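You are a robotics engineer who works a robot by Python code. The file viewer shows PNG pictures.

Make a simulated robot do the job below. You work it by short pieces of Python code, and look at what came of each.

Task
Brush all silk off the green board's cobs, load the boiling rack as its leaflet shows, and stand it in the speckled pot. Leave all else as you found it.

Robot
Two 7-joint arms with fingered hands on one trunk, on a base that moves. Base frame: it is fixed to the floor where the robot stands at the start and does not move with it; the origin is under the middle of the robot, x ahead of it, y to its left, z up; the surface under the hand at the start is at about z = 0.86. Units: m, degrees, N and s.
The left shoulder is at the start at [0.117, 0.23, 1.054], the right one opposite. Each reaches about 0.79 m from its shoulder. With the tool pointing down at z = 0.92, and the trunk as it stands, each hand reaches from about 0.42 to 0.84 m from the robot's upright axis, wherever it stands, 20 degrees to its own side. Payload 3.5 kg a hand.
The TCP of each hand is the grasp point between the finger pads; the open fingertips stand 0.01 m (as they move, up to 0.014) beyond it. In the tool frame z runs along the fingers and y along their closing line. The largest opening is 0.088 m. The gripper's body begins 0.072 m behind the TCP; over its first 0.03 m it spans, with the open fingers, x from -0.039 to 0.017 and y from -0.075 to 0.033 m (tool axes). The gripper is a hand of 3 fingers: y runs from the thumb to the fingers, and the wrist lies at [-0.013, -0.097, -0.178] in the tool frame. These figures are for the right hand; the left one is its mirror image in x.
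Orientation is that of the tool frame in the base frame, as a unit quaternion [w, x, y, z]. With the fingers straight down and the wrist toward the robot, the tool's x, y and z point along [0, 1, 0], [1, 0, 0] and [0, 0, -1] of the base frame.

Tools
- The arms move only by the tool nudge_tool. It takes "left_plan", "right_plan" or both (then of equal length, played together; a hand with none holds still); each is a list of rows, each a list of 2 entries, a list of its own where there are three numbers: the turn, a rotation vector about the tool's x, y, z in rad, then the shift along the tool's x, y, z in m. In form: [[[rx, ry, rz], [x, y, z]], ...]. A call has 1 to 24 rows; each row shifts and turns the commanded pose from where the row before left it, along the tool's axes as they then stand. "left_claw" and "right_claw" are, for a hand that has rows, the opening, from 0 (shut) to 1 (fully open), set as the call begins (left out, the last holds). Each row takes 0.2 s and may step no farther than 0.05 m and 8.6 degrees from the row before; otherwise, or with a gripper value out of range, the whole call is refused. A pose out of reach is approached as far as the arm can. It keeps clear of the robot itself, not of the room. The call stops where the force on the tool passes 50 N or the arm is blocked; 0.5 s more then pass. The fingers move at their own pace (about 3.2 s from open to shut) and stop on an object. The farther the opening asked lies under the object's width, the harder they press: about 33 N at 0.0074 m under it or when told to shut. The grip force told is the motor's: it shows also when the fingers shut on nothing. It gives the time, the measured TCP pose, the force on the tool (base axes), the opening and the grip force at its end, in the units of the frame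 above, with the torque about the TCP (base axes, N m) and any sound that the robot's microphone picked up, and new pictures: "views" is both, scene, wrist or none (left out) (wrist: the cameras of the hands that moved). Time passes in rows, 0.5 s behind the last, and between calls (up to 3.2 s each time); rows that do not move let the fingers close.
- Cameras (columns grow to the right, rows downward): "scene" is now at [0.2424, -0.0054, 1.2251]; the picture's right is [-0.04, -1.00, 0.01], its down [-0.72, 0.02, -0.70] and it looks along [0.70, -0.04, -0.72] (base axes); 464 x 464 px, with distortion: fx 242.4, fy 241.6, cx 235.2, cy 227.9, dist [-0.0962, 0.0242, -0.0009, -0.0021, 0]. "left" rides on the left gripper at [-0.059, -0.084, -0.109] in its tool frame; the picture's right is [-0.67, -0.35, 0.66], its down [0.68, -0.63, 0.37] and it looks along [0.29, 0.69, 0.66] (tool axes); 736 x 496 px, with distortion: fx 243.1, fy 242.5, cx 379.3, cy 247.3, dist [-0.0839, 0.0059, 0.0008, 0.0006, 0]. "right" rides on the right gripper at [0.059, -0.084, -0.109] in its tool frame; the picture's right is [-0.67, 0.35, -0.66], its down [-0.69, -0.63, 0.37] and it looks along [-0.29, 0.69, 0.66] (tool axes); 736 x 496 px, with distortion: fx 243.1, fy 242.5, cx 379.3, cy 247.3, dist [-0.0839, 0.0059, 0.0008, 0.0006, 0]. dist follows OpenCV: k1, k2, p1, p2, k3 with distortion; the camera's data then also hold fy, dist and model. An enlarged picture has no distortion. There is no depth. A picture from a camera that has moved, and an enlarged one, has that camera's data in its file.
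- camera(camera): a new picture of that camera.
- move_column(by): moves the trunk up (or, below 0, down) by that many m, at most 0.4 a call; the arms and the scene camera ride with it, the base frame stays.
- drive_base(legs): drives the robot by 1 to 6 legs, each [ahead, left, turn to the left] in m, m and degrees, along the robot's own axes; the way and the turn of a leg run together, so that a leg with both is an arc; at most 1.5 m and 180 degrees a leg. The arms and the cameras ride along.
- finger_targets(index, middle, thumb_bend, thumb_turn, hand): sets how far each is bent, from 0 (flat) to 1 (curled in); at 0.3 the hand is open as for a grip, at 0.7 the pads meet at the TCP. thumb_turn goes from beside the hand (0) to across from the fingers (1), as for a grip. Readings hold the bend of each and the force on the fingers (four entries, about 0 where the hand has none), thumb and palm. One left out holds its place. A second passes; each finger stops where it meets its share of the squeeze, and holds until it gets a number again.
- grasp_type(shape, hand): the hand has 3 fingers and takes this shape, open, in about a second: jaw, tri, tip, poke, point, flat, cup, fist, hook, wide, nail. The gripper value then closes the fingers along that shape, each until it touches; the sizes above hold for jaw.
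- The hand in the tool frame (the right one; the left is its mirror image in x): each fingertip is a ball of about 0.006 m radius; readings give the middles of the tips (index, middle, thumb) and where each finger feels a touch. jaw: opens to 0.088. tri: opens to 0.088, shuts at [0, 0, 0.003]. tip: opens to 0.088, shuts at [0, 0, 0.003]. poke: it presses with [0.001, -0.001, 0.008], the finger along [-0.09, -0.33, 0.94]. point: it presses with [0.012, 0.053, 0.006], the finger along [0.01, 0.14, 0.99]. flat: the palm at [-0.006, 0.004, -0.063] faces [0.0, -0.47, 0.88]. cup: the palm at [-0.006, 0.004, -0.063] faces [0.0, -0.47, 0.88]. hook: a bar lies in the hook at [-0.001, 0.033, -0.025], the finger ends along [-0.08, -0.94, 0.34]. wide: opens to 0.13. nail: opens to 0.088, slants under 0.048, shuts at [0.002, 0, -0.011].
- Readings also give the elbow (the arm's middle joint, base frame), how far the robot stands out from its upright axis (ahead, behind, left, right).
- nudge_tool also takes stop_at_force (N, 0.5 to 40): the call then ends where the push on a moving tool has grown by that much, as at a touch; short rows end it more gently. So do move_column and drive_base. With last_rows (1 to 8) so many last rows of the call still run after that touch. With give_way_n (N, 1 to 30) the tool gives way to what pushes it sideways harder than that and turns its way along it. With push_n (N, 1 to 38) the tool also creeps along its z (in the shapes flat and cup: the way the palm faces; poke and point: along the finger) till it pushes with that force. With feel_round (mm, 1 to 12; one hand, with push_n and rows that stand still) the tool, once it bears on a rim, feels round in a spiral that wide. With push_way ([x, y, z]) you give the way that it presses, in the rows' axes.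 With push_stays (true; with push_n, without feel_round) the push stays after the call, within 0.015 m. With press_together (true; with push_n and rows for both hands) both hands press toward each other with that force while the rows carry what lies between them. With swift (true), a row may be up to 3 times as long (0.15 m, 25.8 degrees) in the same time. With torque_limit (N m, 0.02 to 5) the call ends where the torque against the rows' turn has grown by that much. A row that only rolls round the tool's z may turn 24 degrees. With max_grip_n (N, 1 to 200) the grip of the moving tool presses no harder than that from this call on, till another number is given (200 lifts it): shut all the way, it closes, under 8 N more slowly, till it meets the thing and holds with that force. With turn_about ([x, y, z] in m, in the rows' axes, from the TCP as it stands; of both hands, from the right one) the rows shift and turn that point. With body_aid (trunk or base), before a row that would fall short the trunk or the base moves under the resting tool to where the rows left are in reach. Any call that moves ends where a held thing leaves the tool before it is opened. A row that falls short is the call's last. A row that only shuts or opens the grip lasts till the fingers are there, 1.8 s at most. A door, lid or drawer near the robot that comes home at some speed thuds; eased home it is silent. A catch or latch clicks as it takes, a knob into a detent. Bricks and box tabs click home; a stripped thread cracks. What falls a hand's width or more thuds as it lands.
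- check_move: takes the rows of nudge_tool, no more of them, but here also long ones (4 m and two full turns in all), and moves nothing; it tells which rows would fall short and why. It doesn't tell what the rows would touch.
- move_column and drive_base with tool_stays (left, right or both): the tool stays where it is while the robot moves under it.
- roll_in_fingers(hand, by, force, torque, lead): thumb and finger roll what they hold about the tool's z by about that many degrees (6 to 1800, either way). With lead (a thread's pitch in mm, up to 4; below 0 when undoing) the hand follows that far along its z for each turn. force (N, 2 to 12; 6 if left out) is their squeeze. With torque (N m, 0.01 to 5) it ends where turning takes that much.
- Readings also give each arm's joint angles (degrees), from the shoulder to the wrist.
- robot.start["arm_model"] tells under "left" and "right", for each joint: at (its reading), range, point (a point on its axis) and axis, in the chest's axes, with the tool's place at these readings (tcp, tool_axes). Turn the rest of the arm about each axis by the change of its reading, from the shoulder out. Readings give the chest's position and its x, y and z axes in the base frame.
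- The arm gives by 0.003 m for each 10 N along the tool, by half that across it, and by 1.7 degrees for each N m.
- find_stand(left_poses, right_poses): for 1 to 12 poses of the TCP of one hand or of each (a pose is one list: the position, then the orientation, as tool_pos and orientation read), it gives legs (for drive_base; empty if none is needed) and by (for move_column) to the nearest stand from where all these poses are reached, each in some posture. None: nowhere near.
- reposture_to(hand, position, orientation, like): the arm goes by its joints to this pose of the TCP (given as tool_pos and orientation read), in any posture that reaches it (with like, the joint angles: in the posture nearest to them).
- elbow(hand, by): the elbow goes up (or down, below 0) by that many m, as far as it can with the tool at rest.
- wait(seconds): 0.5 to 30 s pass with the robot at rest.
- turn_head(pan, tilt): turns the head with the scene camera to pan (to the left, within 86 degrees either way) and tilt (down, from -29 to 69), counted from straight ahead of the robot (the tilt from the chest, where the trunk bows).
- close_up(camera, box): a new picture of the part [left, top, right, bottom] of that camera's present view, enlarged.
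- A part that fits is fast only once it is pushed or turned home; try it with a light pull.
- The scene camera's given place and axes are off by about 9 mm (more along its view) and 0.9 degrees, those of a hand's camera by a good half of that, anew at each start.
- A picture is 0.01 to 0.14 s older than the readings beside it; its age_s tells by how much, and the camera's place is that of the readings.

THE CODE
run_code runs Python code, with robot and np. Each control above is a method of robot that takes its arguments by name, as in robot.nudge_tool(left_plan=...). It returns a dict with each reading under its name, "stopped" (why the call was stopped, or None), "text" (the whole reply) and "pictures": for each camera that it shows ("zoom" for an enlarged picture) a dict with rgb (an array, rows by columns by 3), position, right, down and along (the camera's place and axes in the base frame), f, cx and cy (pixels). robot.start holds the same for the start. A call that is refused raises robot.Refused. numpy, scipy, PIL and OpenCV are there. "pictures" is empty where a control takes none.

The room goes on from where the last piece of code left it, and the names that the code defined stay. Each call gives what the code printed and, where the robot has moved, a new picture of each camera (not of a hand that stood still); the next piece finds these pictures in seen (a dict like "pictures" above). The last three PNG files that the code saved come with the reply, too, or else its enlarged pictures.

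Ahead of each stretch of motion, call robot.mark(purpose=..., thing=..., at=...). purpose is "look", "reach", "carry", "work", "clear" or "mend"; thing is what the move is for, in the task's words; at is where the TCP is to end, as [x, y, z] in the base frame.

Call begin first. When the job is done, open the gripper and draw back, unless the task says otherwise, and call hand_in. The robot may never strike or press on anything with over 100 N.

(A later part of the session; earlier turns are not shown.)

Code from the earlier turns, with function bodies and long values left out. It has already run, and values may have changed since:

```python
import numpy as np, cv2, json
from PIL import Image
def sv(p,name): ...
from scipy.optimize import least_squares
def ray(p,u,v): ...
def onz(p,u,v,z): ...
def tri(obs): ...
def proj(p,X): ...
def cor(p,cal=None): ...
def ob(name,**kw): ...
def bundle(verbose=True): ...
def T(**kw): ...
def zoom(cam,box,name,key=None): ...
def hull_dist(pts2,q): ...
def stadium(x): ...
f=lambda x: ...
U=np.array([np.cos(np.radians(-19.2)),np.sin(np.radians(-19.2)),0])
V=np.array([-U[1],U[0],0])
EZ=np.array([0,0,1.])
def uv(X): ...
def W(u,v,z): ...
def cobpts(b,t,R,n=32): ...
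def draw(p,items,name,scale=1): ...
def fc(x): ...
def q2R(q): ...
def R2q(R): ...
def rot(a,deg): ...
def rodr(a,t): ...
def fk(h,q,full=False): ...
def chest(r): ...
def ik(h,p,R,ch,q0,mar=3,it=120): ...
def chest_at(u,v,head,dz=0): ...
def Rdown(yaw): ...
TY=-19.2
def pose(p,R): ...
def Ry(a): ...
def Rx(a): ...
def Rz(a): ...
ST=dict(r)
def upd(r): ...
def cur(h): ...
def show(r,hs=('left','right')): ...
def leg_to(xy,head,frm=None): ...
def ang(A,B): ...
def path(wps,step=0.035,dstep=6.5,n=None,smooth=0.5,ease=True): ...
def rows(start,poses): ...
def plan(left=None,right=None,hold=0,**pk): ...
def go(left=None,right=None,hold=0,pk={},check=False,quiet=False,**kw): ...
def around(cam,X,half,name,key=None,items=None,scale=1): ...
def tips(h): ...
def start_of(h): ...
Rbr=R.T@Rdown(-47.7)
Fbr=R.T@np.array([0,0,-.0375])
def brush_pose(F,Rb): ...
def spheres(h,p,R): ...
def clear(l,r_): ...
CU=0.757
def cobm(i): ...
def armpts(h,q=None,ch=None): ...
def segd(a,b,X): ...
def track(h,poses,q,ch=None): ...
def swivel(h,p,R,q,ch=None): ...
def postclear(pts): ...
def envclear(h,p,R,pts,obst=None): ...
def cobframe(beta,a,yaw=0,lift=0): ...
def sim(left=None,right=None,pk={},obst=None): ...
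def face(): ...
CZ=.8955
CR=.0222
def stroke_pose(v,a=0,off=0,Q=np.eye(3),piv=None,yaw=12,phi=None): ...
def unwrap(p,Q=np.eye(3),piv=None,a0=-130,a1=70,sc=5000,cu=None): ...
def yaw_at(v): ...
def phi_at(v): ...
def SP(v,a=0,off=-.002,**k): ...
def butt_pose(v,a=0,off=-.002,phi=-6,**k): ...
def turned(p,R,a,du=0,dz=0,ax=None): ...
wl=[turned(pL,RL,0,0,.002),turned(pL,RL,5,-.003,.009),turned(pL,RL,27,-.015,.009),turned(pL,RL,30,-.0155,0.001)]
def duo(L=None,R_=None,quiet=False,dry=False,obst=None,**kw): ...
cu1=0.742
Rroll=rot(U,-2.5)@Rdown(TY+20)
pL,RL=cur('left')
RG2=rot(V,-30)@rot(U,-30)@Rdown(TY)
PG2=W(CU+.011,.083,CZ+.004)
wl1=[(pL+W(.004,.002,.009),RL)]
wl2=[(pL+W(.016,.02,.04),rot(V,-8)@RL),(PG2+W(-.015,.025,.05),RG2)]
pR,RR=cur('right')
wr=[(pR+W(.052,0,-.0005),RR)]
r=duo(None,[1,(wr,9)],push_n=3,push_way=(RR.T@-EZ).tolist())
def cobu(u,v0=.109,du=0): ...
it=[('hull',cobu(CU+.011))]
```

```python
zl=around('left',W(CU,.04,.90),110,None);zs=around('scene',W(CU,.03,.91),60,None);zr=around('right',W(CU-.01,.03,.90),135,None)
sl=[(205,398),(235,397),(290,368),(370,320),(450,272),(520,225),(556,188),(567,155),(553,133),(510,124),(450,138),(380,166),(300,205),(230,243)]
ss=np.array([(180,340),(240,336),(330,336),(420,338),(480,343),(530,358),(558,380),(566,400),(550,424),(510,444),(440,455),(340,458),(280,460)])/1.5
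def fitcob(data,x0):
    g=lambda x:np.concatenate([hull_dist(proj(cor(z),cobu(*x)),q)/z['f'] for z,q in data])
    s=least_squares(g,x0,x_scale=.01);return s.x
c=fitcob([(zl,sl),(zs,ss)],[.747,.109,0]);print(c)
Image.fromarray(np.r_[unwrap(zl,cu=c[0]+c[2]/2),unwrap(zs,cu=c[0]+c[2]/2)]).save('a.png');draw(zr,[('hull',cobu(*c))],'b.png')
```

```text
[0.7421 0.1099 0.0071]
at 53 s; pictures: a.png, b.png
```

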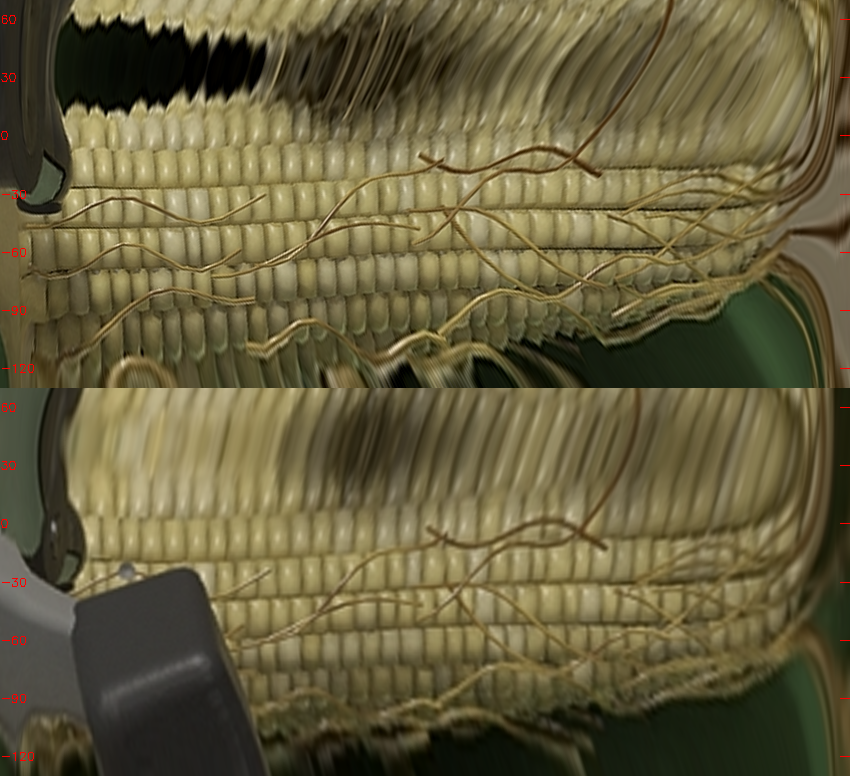

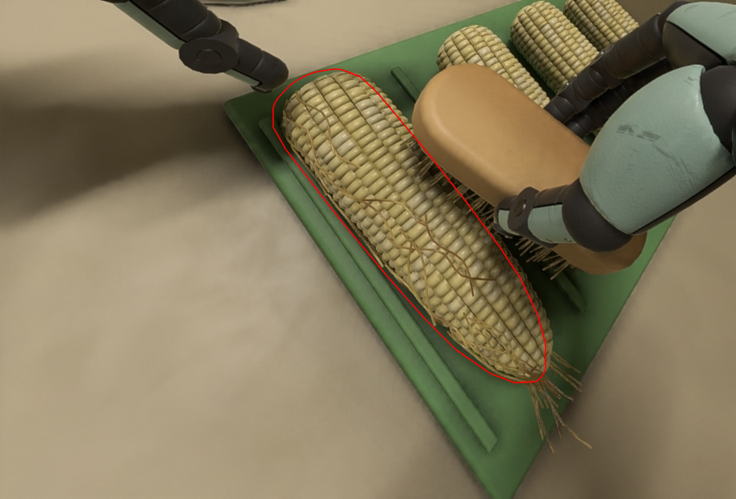

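```python
def grip_pose(cu,v,a,lam,up=.0065,dy=.002):
    Q=rot(V,a);return W(cu,v,CZ)+Q@(EZ*up+U*dy),Q@rot(U,-lam)@Rdown(TY)
cu1=.7455
G=grip_pose(cu1,.078,-26,24)
wl=[(G[0]+rot(V,-26)@W(0,.004,.022),G[1]),G]
pR,RR=cur('right');RWAIT=brush_pose(W(.755,-.012,.945),Rdown(TY+5))
wr=[(pR+EZ*.015,RR),RWAIT]
duo([1,(wl,7)],[(wr,6)],dry=True)
robot.mark(purpose='reach',thing='cob, to turn it',at=G[0].tolist())
r=duo([1,(wl,7)],[(wr,6)]);print(uv(tips('left')))
around('right',W(CU,.07,.90),70,'a.png');around('left',W(CU,.06,.90),100,'b.png');
```

```text
left 8 rows; clear cm [4, 4, 4, 4, 4, 4, 3, 3] post 0.072 end q [ 122.   27. -101.  101.   44.  -69.  151.]
right 8 rows; clear cm [10, 11, 12, 12, 13, 13, 13, 13] post 0.546 end q [  92.   90.  -58.  113. -114.   72. -141.]
apart [81, 83, 82, 82, 84, 88, 90, 92] every row is in reach max row 0.013 4.2
left err mm [-0.1912 -0.6374  1.6808] deg 0.42
right err mm [-1.7578  2.9268  0.6   ] deg 0.63
t 55.0 stopped None base [0.2036, 0.0976, -11.8] chest [0.2628, 0.0835, 1.0373]
  left pos [0.7285, -0.1718, 0.9039] uv [0.7445 0.0773 0.9039] F [0.7, -0.6, 0.1] T [0.02, 0.06, 0.02] gap 0.0579 grip 0.0 ff [0.1, 0.0, 0.0, 0.0, 0.0, 0.0] q [121.5, 27.5, -99.5, 101.6, 44.3, -69.7, 150.4]
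  right pos [0.7073, -0.2567, 0.9831] uv [ 0.7524 -0.0098  0.9831] F [-0.2, -0.5, 0.2] T [0.02, 0.03, -0.02] gap 0.0303 grip 33.0 ff [22.3, 11.3, 0.0, 0.1, 33.5, 0.1] q [93.0, 90.5, -58.0, 114.2, -114.7, 73.3, -140.4]
  > right_touch: [[0.0002, 0.0203, 0.0026], [-0.0135, 0.0199, 0.0024], [-0.0039, -0.0243, 0.0017]]
  > left joints allow a turn about the tool's z of: [180.0, -40.0]
  > right joints allow a turn about the tool's z of: [320.0, -20.0]
  > stops so far: 1
[[0.7757 0.0705 0.9181]
 [0.7783 0.0855 0.9128]
 [0.7146 0.0766 0.8861]]
at 55 s; pictures: scene, right, left, a.png, b.png
```

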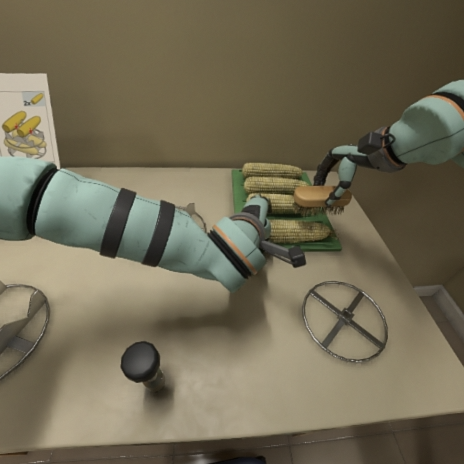

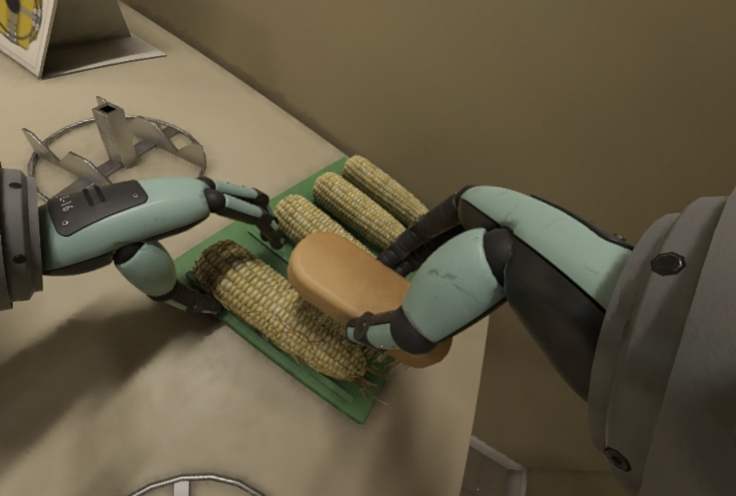

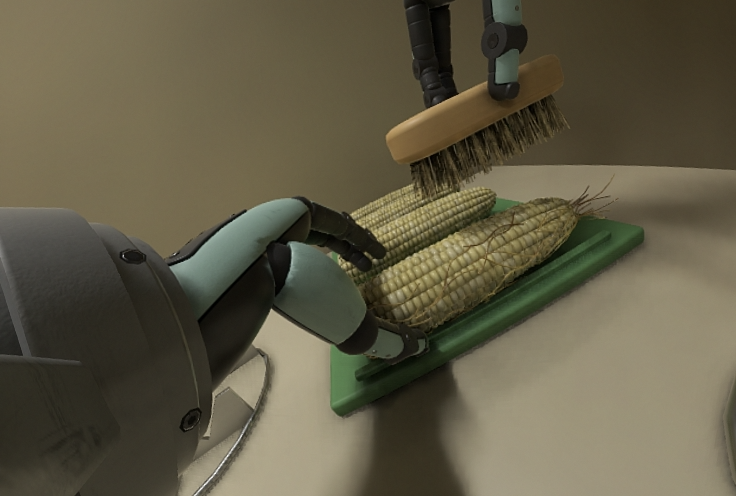

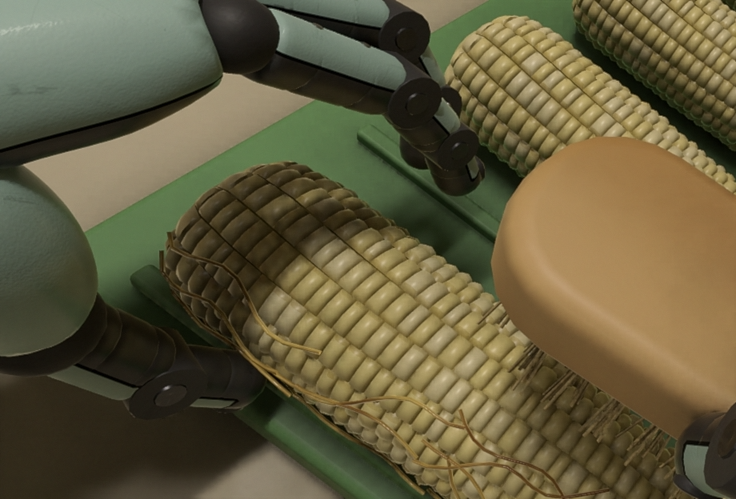

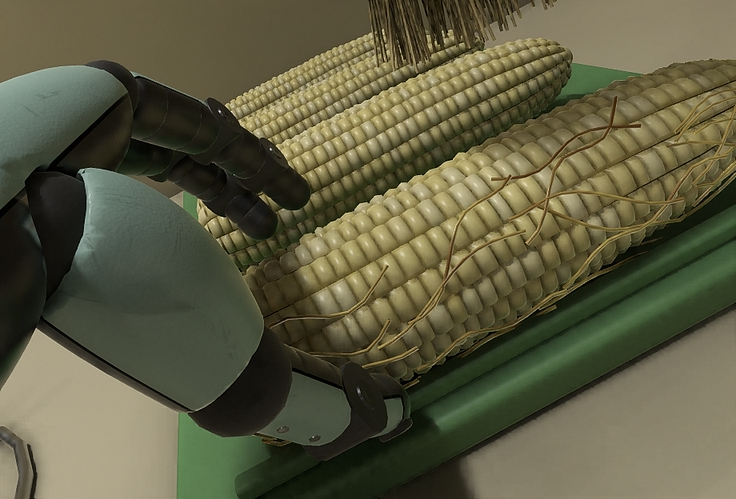

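```python
robot.mark(purpose='work',thing='turn the cob',at=grip_pose(.7425,.078,36,24,dy=0)[0].tolist())
r=duo([([grip_pose(cu1,.078,-26,24,.006,0)],2,dict(ease=False)),3],left_claw=0.0);print(uv(tips('left')))
def lift(g,dz): return g[0]+EZ*dz,g[1]
wl=[lift(grip_pose(cu1,.078,-22,24,.006,0),.005),lift(grip_pose(.744,.078,30,24,.006,0),.005),grip_pose(.743,.078,36,24,.006,0)]
duo([(wl,12)],dry=True);print(uv(wl[-1][0]+np.array(ST['left_fingertips'])@wl[-1][1].T))
if r['left_grasp_force']>8 and not r['stopped']:
    r=duo([(wl,12)]);print(uv(tips('left')))
zs=around('scene',W(CU,.03,.91),60,'a.png',None,[('hull',cobu(.743))],1.5);around('right',W(CU,.07,.90),70,'b.png');
Image.fromarray(unwrap(zs,cu=.743)).save('c.png')
```

```text
left err mm [ 0.1997  0.1437 -0.3928] deg 0.49
t 56.5 stopped None base [0.2036, 0.0976, -11.8] chest [0.2612, 0.0832, 1.0376]
  left pos [0.7274, -0.1705, 0.9005] uv [0.743  0.0782 0.9005] F [-1.0, 0.2, 0.1] T [0.01, 0.01, 0.04] gap 0.0348 grip 28.2 ff [14.2, 7.0, 0.0, 0.0, 22.3, 0.0] q [121.3, 27.3, -99.7, 101.8, 44.4, -70.1, 150.3]
  > left_mean force: [-0.11, 0.47, 0.28]
  > left_touch: [[-0.0039, 0.0185, 0.0039], [0.0091, 0.0197, 0.0032], [-0.0003, -0.022, 0.0031]]
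  > right_mean force: [0.0, 0.04, -0.59]
  > right_touch: [[0.0002, 0.0198, 0.0027], [-0.0135, 0.0198, 0.0029], [-0.004, -0.0244, 0.0021]]
  > left joints allow a turn about the tool's z of: [190.0, -60.0]
  > stops so far: 1
[[0.7635 0.0721 0.9095]
 [0.7666 0.0866 0.9041]
 [0.72   0.0775 0.8876]]
left 12 rows; clear cm [3, 4, 5, 5, 5, 5, 4, 4, 3, 3, 2, 2] post 0.087 end q [119.  13. -88.  43. 144. -84.  83.]
apart [82, 67, 52, 39, 29, 22, 20, 24, 32, 39, 38, 37] every row is in reach max row 0.003 6.2
[[0.7642 0.072  0.8866]
 [0.7608 0.0865 0.8812]
 [0.7243 0.0771 0.9144]]
left err mm [-1.4538 -1.0536 -0.4541] deg 0.38
t 59.4 stopped None base [0.2036, 0.0976, -11.8] chest [0.2631, 0.0814, 1.0351]
  left pos [0.7292, -0.1729, 0.8999] uv [0.7455 0.0765 0.8999] F [0.9, -0.1, 0.3] T [-0.03, -0.04, 0.03] gap 0.0285 grip 27.2 ff [16.1, 10.5, 0.0, 0.0, 26.9, 0.0] q [118.2, 14.5, -85.6, 46.5, 140.4, -84.1, 85.3]
  > left_touch: [[-0.0035, 0.0175, 0.0041], [0.0095, 0.0184, 0.0028], [0.0007, -0.0223, 0.0029]]
  > right_touch: [[-0.0007, 0.0201, 0.003], [-0.0134, 0.0195, 0.0028], [-0.0042, -0.0241, 0.0015]]
  > left joints allow a turn about the tool's z of: [80.0, -10.0]
  > stops so far: 1
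[[0.762  0.0728 0.8859]
 [0.7592 0.0851 0.881 ]
 [0.7232 0.0755 0.914 ]]
at 59 s; pictures: scene, left, a.png, b.png, c.png
```

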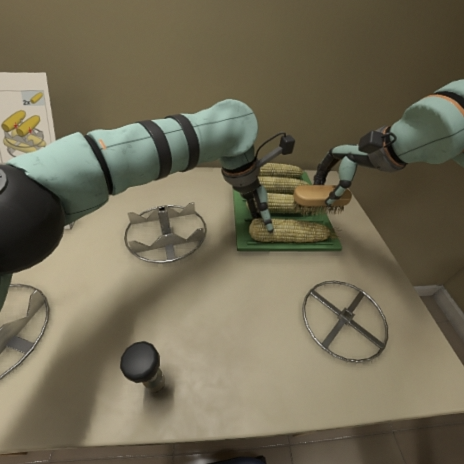

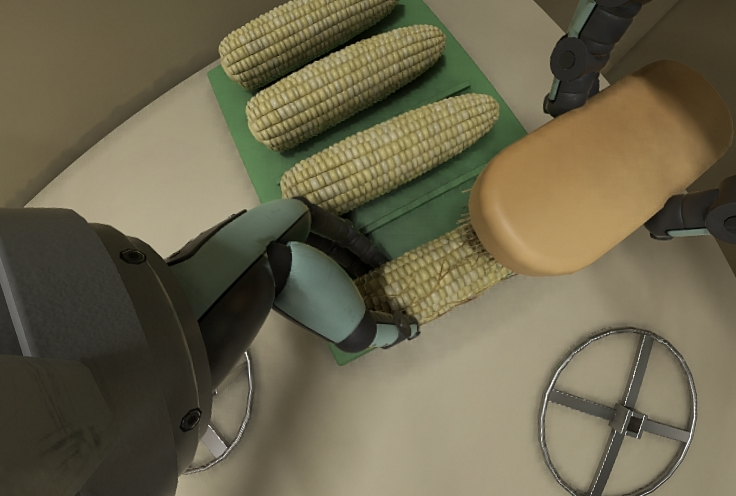

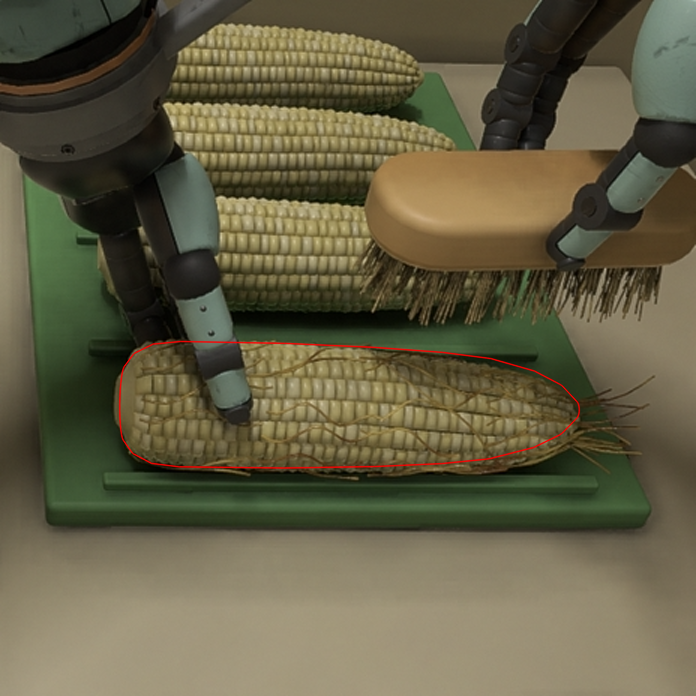

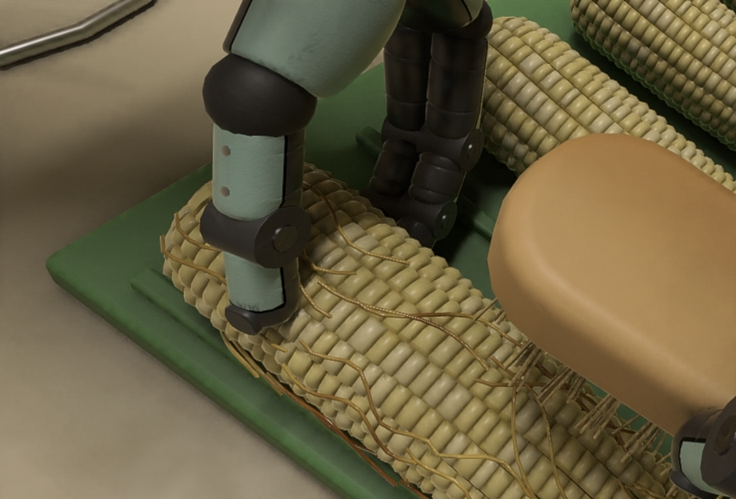

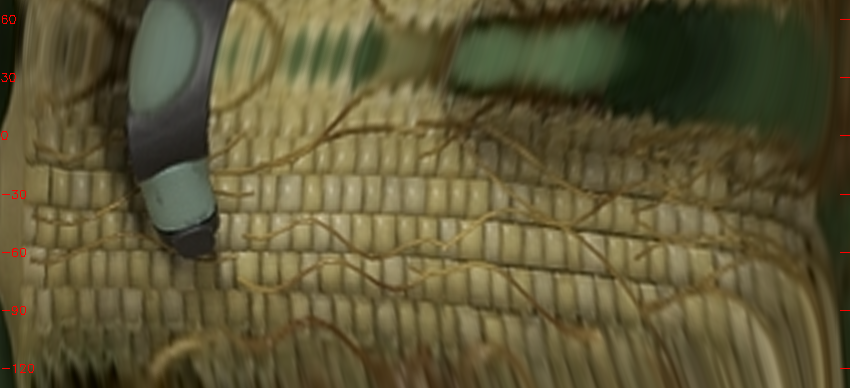

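```python
cu1=.7435
pL,RL=cur('left')
G=grip_pose(cu1,.086,-30,31,.007,.002)
rel=[(pL+W(.004,.001,.009),RL)]
sw=[(W(cu1+.014,.092,.932),rot(V,22)@rot(U,-26)@Rdown(TY)),(W(cu1-.01,.096,.930),rot(V,-22)@rot(U,-31)@Rdown(TY)),(G[0]+rot(V,-30)@W(0,.003,.015),G[1]),G]
L=[2,(rel,3,dict(ease=False)),(sw,17,dict(step=.008))]
ps=duo(L,dry=True)
OT=np.array([[-.005,.035,.003],[.009,.036,.003],[0,-.035,.002]])
for p,R in ps['left'][2:]:
    t=uv(p+OT@R.T);print((np.hypot(t[:,0]-cu1,t[:,2]-CZ)*1000-28.2).round(),end=' ')
```

```text
left 22 rows; clear cm [2, 2, 2, 2, 3, 3, 4, 5, 6, 6, 7, 7, 7, 7, 7, 6, 4, 2, 1, 1, 1, 1] post 0.047 end q [116.  32. -99. 105.  30. -68. 156.]
apart [38, 38, 39, 39, 40, 43, 48, 43, 40, 35, 30, 31, 36, 46, 59, 74, 88, 99, 108, 112, 113, 114] every row is in reach max row 0.008 6.2
[6. 6. 9.] [ 6.  6. 10.] [ 7.  6. 12.] [ 7.  6. 13.] [10.  8. 15.] [15. 12. 19.] [20. 16. 22.] [23. 19. 22.] [23. 20. 21.] [23. 19. 20.] [23. 19. 19.] [23. 19. 18.] [23. 20. 18.] [24. 20. 18.] [22. 19. 16.] [18. 15. 12.] [14. 12.  9.] [11. 10.  7.] [10. 10.  6.] [ 9. 10.  5.]
at 59 s; pictures: scene
```

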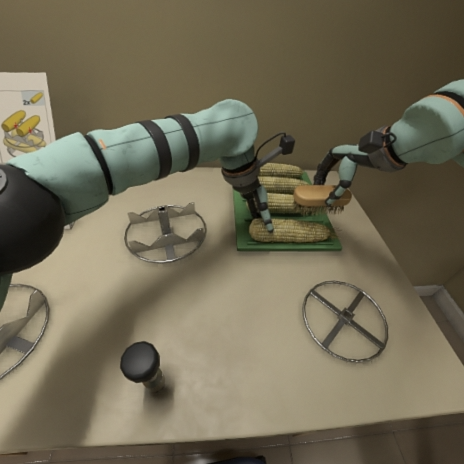

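```python
G=grip_pose(cu1,.086,-25,28,.0055,.001)
sw=[(W(cu1+.014,.09,.930),rot(V,22)@rot(U,-26)@Rdown(TY)),(W(cu1-.008,.092,.928),rot(V,-18)@rot(U,-28)@Rdown(TY)),(G[0]+rot(V,-25)@W(0,.002,.015),G[1]),G]
L=[2,(rel,3,dict(ease=False)),(sw,15,dict(step=.008))]
ps=duo(L,dry=True)
t=track('left',ps['left'],ST['left_joint angles']);m=envclear('left',*G,t[-1][2]);print(m)
if m>.02:
    robot.mark(purpose='reach',thing='cob, new grip further round',at=G[0].tolist())
    r=duo(L,left_claw=0.64);print(uv(tips('left')))
    zl=around('left',W(CU,.04,.90),130,'b.png',None,[('hull',cobu(cu1))]);around('right',W(CU,.07,.90),70,'a.png');
```

```text
left 20 rows; clear cm [2, 2, 2, 2, 3, 3, 4, 5, 6, 6, 7, 7, 7, 7, 6, 5, 4, 3, 3, 3] post 0.073 end q [ 121.   30. -101.  104.   39.  -65.  153.]
apart [38, 38, 39, 39, 40, 43, 47, 42, 36, 29, 26, 30, 38, 51, 66, 80, 91, 96, 98, 99] every row is in reach max row 0.008 6.6
0.03349672828860902
left err mm [1.2129 0.2296 0.4927] deg 0.28
t 64.9 stopped None base [0.2036, 0.0976, -11.8] chest [0.2622, 0.0828, 1.0376]
  left pos [0.7303, -0.1626, 0.9014] uv [0.7432 0.0866 0.9014] F [0.3, 0.1, -0.7] T [-0.01, 0.03, 0.0] gap 0.0573 grip 0.1 ff [0.0, 0.0, 0.0, 0.1, 0.0, 0.1] q [117.7, 31.0, -97.5, 103.9, 39.4, -66.8, 150.1]
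  > right_touch: [[0.0004, 0.0202, 0.0034], [-0.0134, 0.0187, 0.0024], [-0.0041, -0.0244, 0.002]]
  > left joints allow a turn about the tool's z of: [350.0, -40.0]
  > stops so far: 1
[[0.7737 0.0809 0.9159]
 [0.778  0.094  0.9092]
 [0.7128 0.0854 0.8838]]
at 65 s; pictures: scene, left, b.png, a.png
```

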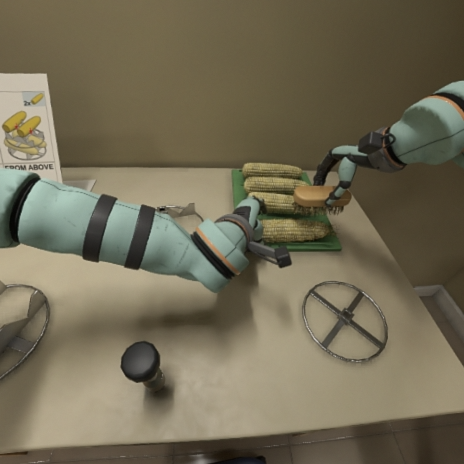

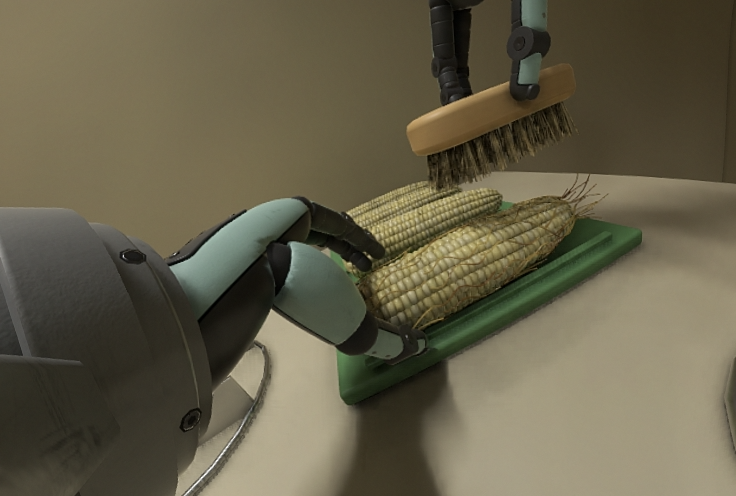

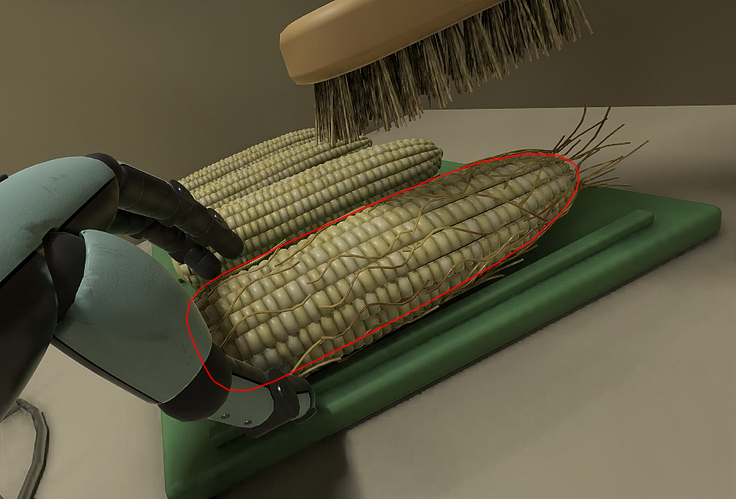

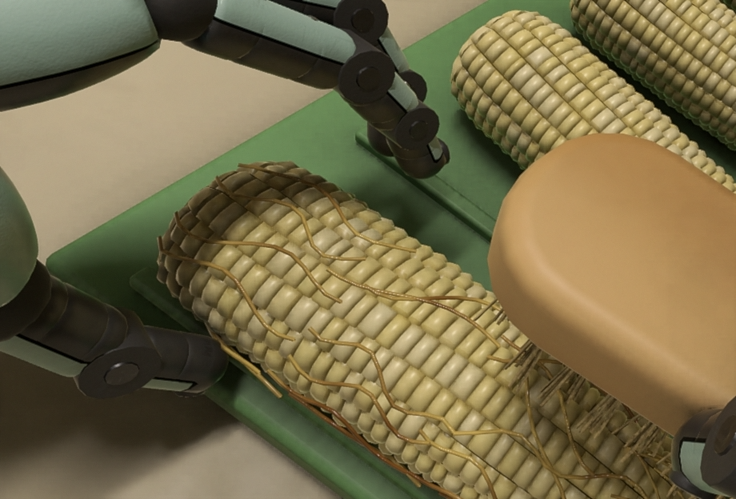

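```python
cu2=.750
H=grip_pose(cu2,.086,-10,39,.005,0)
def SPu(v,cu,off=-.0005,phi=None,a=0):
    p,R=stroke_pose(v,a,off,yaw=yaw_at(v)*.8,phi=phi_at(v) if phi is None else phi,piv=W(cu,-.03,CZ));return p,R
L=[([grip_pose(cu1,.086,-25,28,.0055,0)],2,dict(ease=False)),3,([lift(grip_pose(cu1+.003,.086,-18,33,.0055,0),.003),H],6)]
Rr=[9,([lift(SPu(.035,cu2),.008),SPu(.045,cu2)],8),2]
duo(L,Rr,dry=True);print(clear(H,SPu(.058,cu2,phi=-3)))
robot.mark(purpose='work',thing='turn the cob and set the brush on it',at=H[0].tolist())
r=duo(L,Rr,left_claw=0.0);print(uv(face()))
around('left',W(CU,.06,.91),100,'b.png');around('right',W(CU,.08,.91),70,'a.png');around('scene',W(CU,.04,.92),60,'c.png');
```

```text
left 19 rows; clear cm [3, 3, 3, 3, 3, 3, 3, 4, 3, 3, 3, 3, 3, 3, 3, 3, 3, 3, 3] post 0.048 end q [116.  35. -96.  98.  46. -44. 143.]
right 19 rows; clear cm [13, 13, 13, 13, 13, 13, 13, 13, 13, 13, 12, 12, 11, 11, 10, 10, 10, 10, 10] post 0.503 end q [  92.   81.  -60.  115. -121.   72. -135.]
apart [100, 100, 100, 100, 100, 97, 91, 86, 83, 79, 72, 63, 53, 44, 36, 31, 28, 28, 28] every row is in reach max row 0.011 4.7
0.01757324832413787
left err mm [-0.5449  1.0481  0.376 ] deg 0.13
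right err mm [0.6188 0.0534 1.9998] deg 0.41
t 68.7 stopped None base [0.2036, 0.0976, -11.8] chest [0.262, 0.0829, 1.0352]
  left pos [0.7352, -0.1641, 0.9008] uv [0.7483 0.0868 0.9008] F [0.2, -0.5, 2.3] T [0.05, -0.07, 0.06] gap 0.03 grip 28.6 ff [14.7, 11.1, 0.1, 0.0, 26.7, 0.1] q [117.1, 35.1, -96.2, 98.6, 46.7, -44.5, 142.6]
  right pos [0.7237, -0.2041, 0.9567] uv [0.7506 0.0453 0.9567] F [-0.5, -0.6, 5.8] T [-0.03, 0.0, 0.02] gap 0.0306 grip 33.1 ff [21.9, 11.5, 0.0, 0.0, 33.6, 0.0] q [92.7, 82.2, -59.6, 115.5, -121.1, 72.2, -134.9]
  > left_mean force: [0.94, -0.01, 2.31]
  > left_touch: [[-0.0029, 0.0197, 0.0037], [0.009, 0.0191, 0.0028], [0.0011, -0.0205, 0.0029]]
  > right_mean force: [-0.01, -1.73, 5.49]
  > right_touch: [[0.001, 0.0196, 0.0028], [-0.013, 0.0203, 0.0029], [-0.0055, -0.0243, 0.0026]]
  > left joints allow a turn about the tool's z of: [140.0, -100.0]
  > right joints allow a turn about the tool's z of: [340.0, -20.0]
  > stops so far: 1
[0.7508 0.0452 0.9192]
at 69 s; pictures: scene, right, left, b.png, a.png, c.png
```

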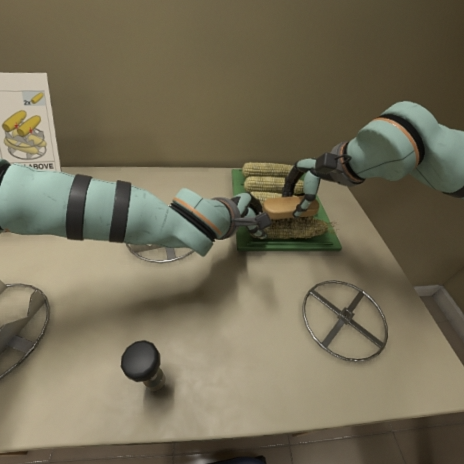

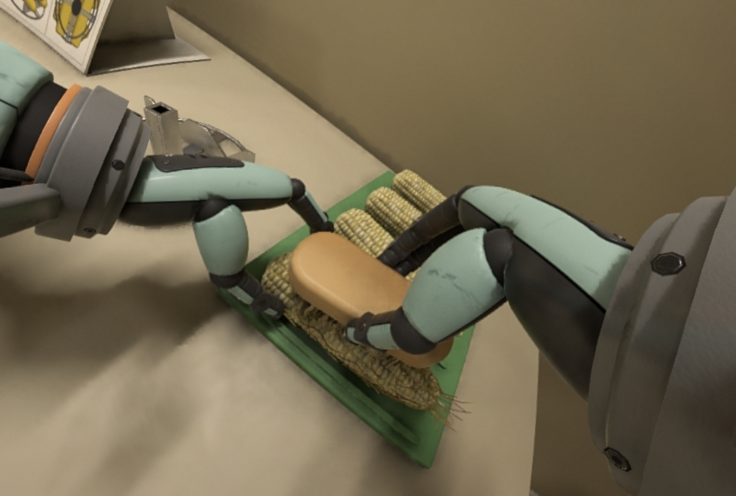

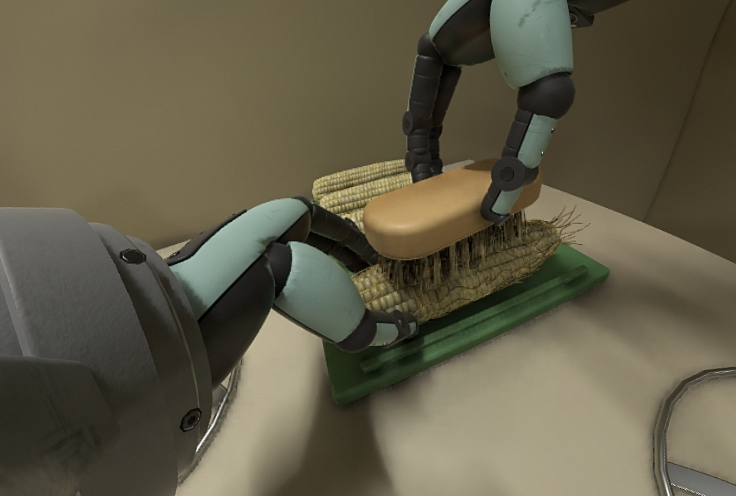

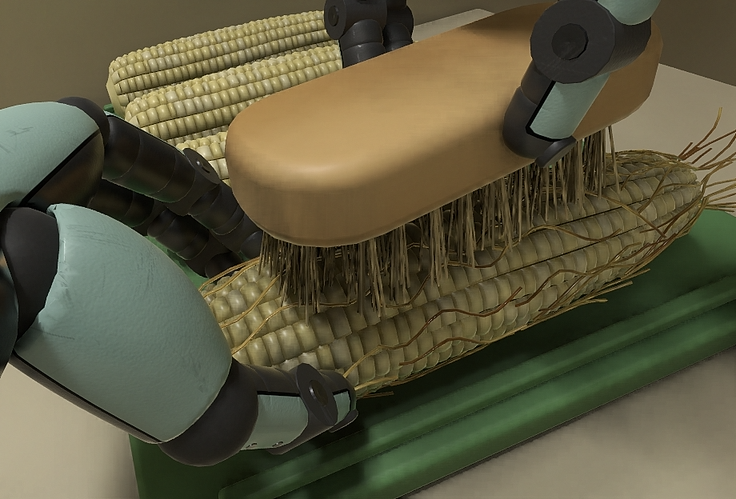

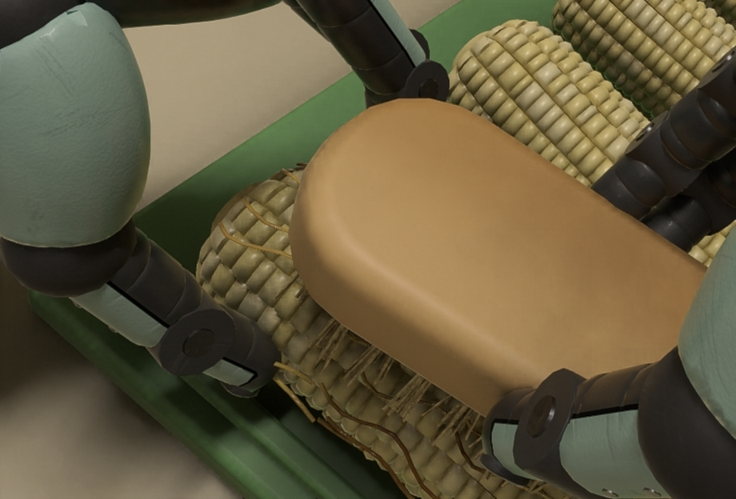

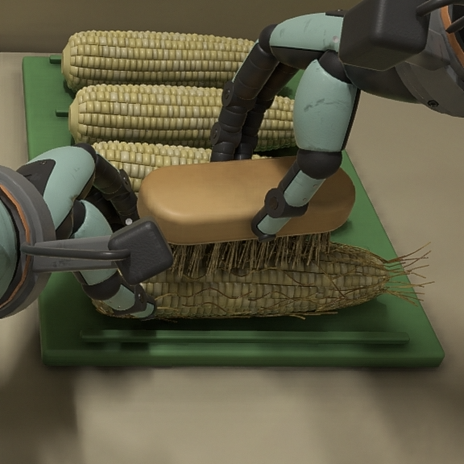

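```python
def phi2(v): return float(np.interp(v,[-.055,-.03,0,.03,.06],[11,7,0,-5,-7]))
def strokes(vs,cu,off,a=0,step=.013,force=4):
    v0=uv(face())[1];seq=[]
    for v1 in vs:
        n=max(2,int(np.ceil(abs(v1-v0)/step)));s=np.arange(1,n+1)/n;s=.5*s+.5*(1-np.cos(np.pi*s))/2
        seq+=list(v0+(v1-v0)*s);v0=v1
    ps=[]
    for v in seq:
        p,R=SPu(v,cu,off,a=a);F=p+R@Fbr
        ps.append(brush_pose(F,rot(V,a)@rot(U,phi2(v))@Rdown(TY+.8*yaw_at(v))))
    robot.mark(purpose='work',thing='brush silk off the cob',at=ps[-1][0].tolist())
    r=upd(robot.nudge_tool(right_plan=rows(cur('right'),ps),push_n=force,push_way=Rbr[:,2].tolist()));print(len(ps),'rows');show(r);print(uv(face()));return r
r=strokes([.06,.028,.06,-.05],cu2,-.0003)
if not r['stopped']:
    around('left',W(CU,.035,.90),100,'a.png');around('scene',W(CU,.03,.91),60,'b.png');around('right',W(CU,.06,.91),70,'c.png');
```

```text
17 rows
t 72.5 stopped None base [0.2036, 0.0976, -11.8] chest [0.2621, 0.0824, 1.0351]
  left pos [0.7353, -0.1643, 0.901] uv [0.7484 0.0867 0.901 ] F [-0.6, -0.4, 2.6] T [0.06, -0.06, 0.03] gap 0.0298 grip 28.3 ff [14.7, 11.1, 0.0, 0.0, 27.3, 0.0] q [117.1, 35.2, -96.2, 98.7, 46.8, -44.5, 142.6]
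  right pos [0.6876, -0.2996, 0.9439] uv [ 0.7479 -0.0568  0.9439] F [-0.4, -0.4, 0.5] T [0.01, -0.01, -0.03] gap 0.0306 grip 33.3 ff [22.3, 11.8, 0.0, 0.0, 34.1, 0.1] q [77.9, 100.9, -55.3, 116.0, -102.1, 51.5, -134.6]
  > left_touch: [[-0.0028, 0.019, 0.0036], [0.0094, 0.0188, 0.003], [0.0012, -0.0209, 0.0017]]
  > right_touch: [[-0.001, 0.0196, 0.003], [-0.0127, 0.0195, 0.0037], [-0.006, -0.0239, 0.0025]]
  > right joints allow a turn about the tool's z of: [350.0, -20.0]
  > stops so far: 1
[ 0.7475 -0.0502  0.907 ]
at 73 s; pictures: scene, right, a.png, b.png, c.png
```

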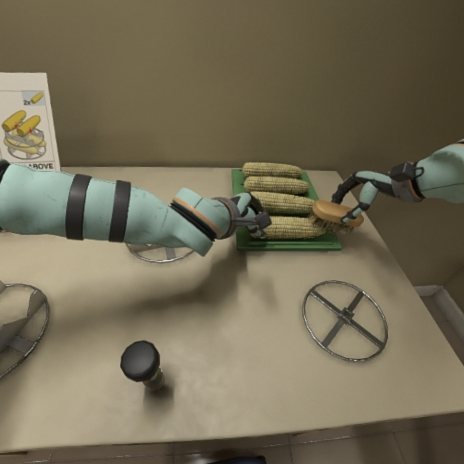

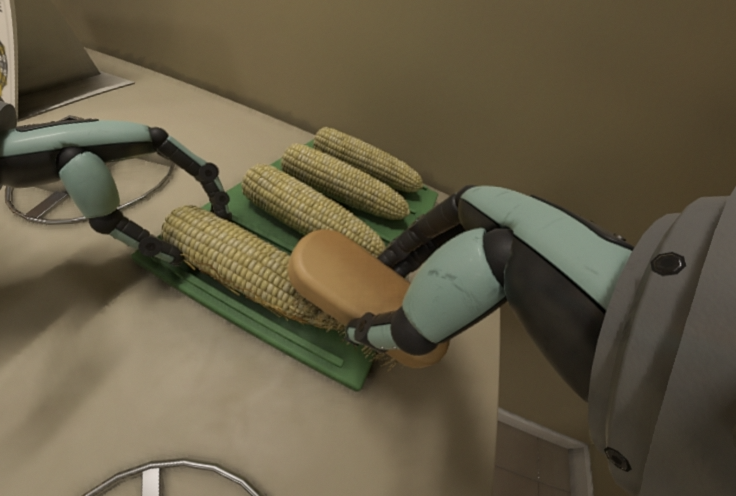

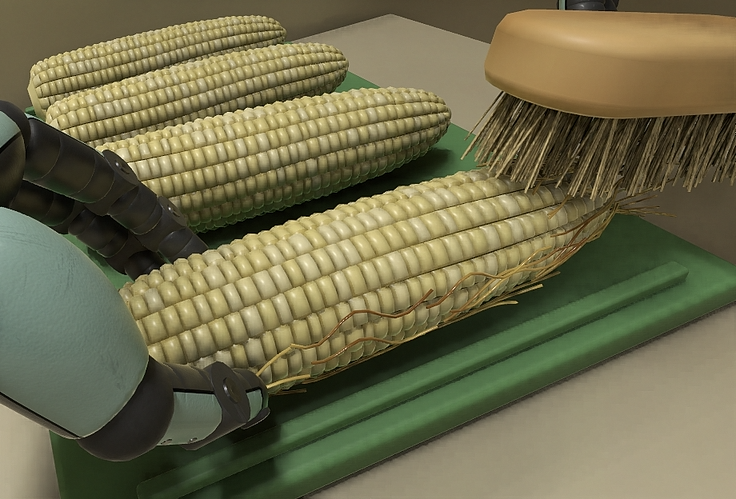

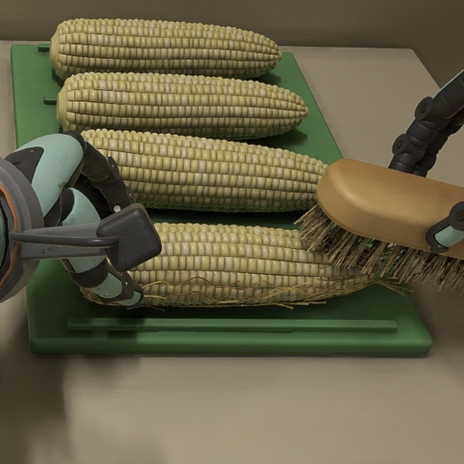

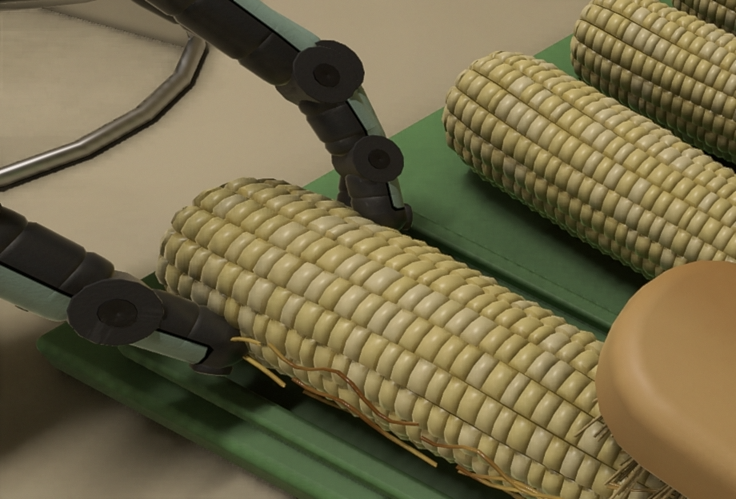

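```python
cu1=.7435
pR,RR=cur('right');RWAIT=brush_pose(W(.752,-.02,.945),Rdown(TY+5))
wl=[lift(grip_pose(cu2-.001,.086,-5,38,.005,0),.004),lift(grip_pose(cu1,.086,27,33,.005,0),.004),grip_pose(cu1,.086,32,32,.005,0)]
L=[2,(wl,9)];Rr=[([(pR+W(0,.003,.025),RR),RWAIT],7)]
duo(L,Rr,dry=True);print(uv(wl[-1][0]+np.array(ST['left_fingertips'])@wl[-1][1].T))
robot.mark(purpose='work',thing='turn the cob',at=wl[-1][0].tolist())
r=duo(L,Rr);print(uv(tips('left')))
zs=around('scene',W(CU,.02,.91),60,'a.png',None,[('hull',cobu(cu1))],1.5);Image.fromarray(unwrap(zs,cu=cu1)).save('c.png')
```

```text
left 11 rows; clear cm [3, 3, 4, 4, 4, 4, 3, 3, 3, 2, 2] post 0.047 end q [121.  23. -95.  61. 140. -64.  84.]
right 11 rows; clear cm [9, 10, 11, 12, 12, 13, 13, 13, 13, 13, 13] post 0.563 end q [  90.   91.  -56.  113. -114.   73. -142.]
apart [115, 115, 106, 89, 73, 62, 58, 59, 63, 68, 70] every row is in reach max row 0.011 6.1
[[0.7635 0.0818 0.8886]
 [0.7618 0.0927 0.881 ]
 [0.7245 0.0854 0.9109]]
left err mm [ 1.2714 -0.2327 -1.3402] deg 0.37
right err mm [ 0.5063 -1.0048 -0.2   ] deg 0.18
t 75.0 stopped None base [0.2036, 0.0976, -11.8] chest [0.2633, 0.0833, 1.0371]
  left pos [0.7342, -0.1644, 0.8984] uv [0.7474 0.0862 0.8984] F [0.9, -0.3, 2.4] T [-0.01, 0.01, 0.01] gap 0.0298 grip 28.2 ff [16.9, 9.3, 0.0, 0.2, 26.8, 0.0] q [119.7, 23.9, -92.7, 62.5, 137.3, -64.6, 85.7]
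  right pos [0.7041, -0.2672, 0.9823] uv [ 0.7528 -0.0208  0.9823] F [-0.2, -1.3, -0.8] T [0.01, 0.0, -0.01] gap 0.0303 grip 33.1 ff [21.9, 11.2, 0.0, 0.1, 33.1, 0.1] q [90.2, 91.5, -55.2, 113.9, -113.7, 73.0, -141.6]
  > left_touch: [[-0.004, 0.0194, 0.0035], [0.0084, 0.0192, 0.0033], [0.0004, -0.0204, 0.0029]]
  > right_touch: [[0.0, 0.0202, 0.0033], [-0.0128, 0.0199, 0.0034], [-0.005, -0.0243, 0.002]]
  > left joints allow a turn about the tool's z of: [90.0, -30.0]
  > right joints allow a turn about the tool's z of: [320.0, -20.0]
  > stops so far: 1
[[0.7653 0.0811 0.8865]
 [0.7632 0.0928 0.8797]
 [0.7257 0.0858 0.9095]]
at 75 s; pictures: scene, right, left, a.png, c.png
```

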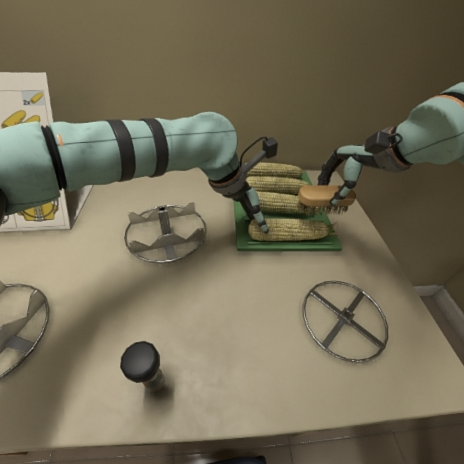

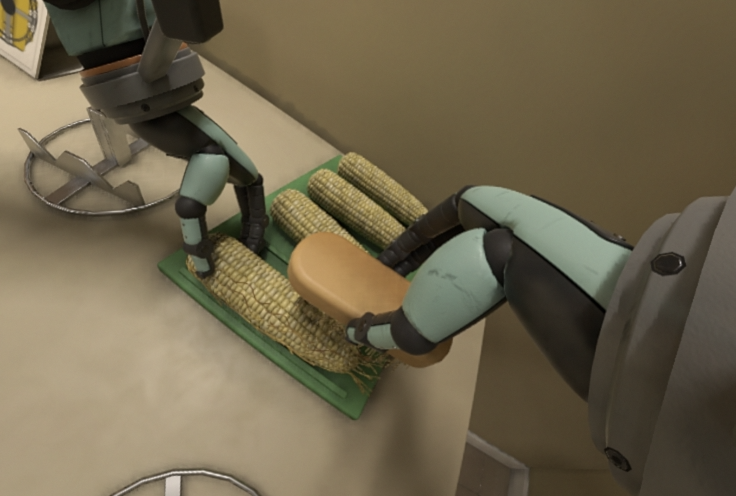

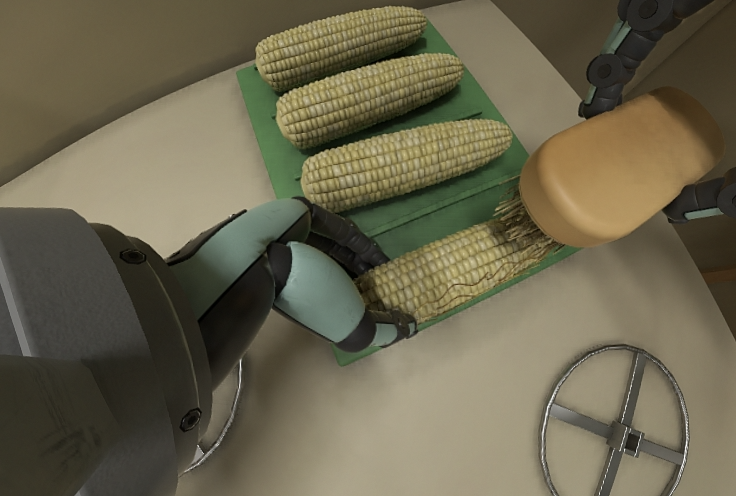

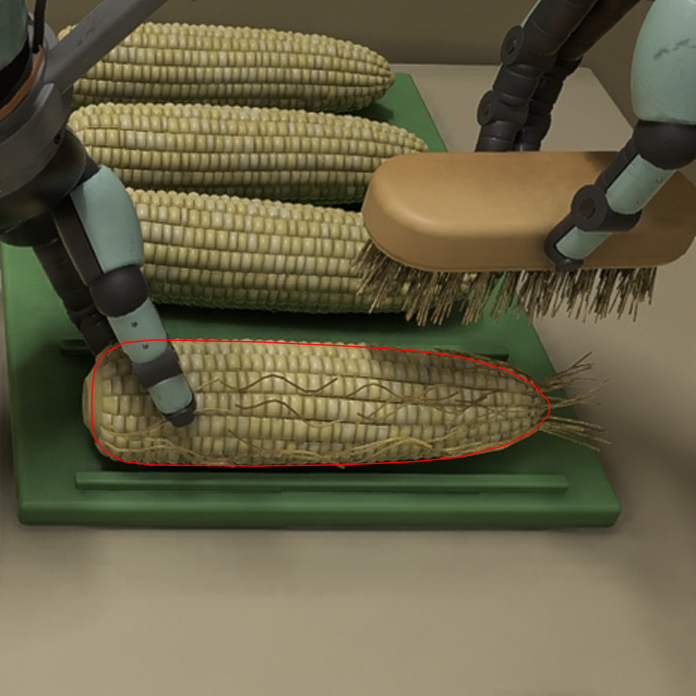

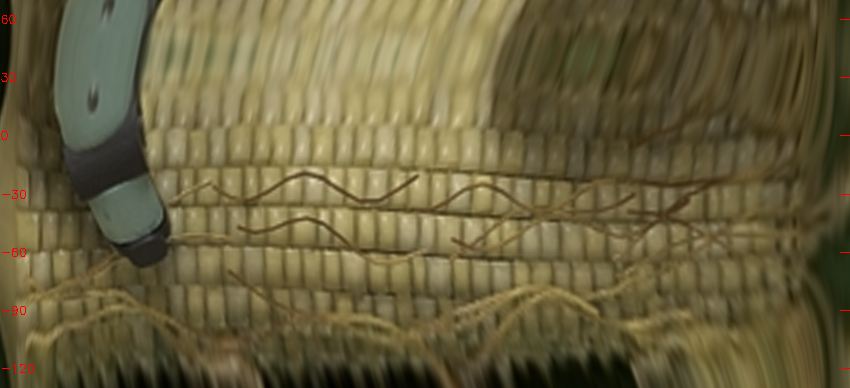

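```python
around('scene',W(cu1,-.045,.90),24,'a.png');around('right',W(cu1,-.05,.90),50,'b.png');around('left',W(cu1,-.03,.90),60,'c.png');
```

```text
at 75 s; pictures: a.png, b.png, c.png
```

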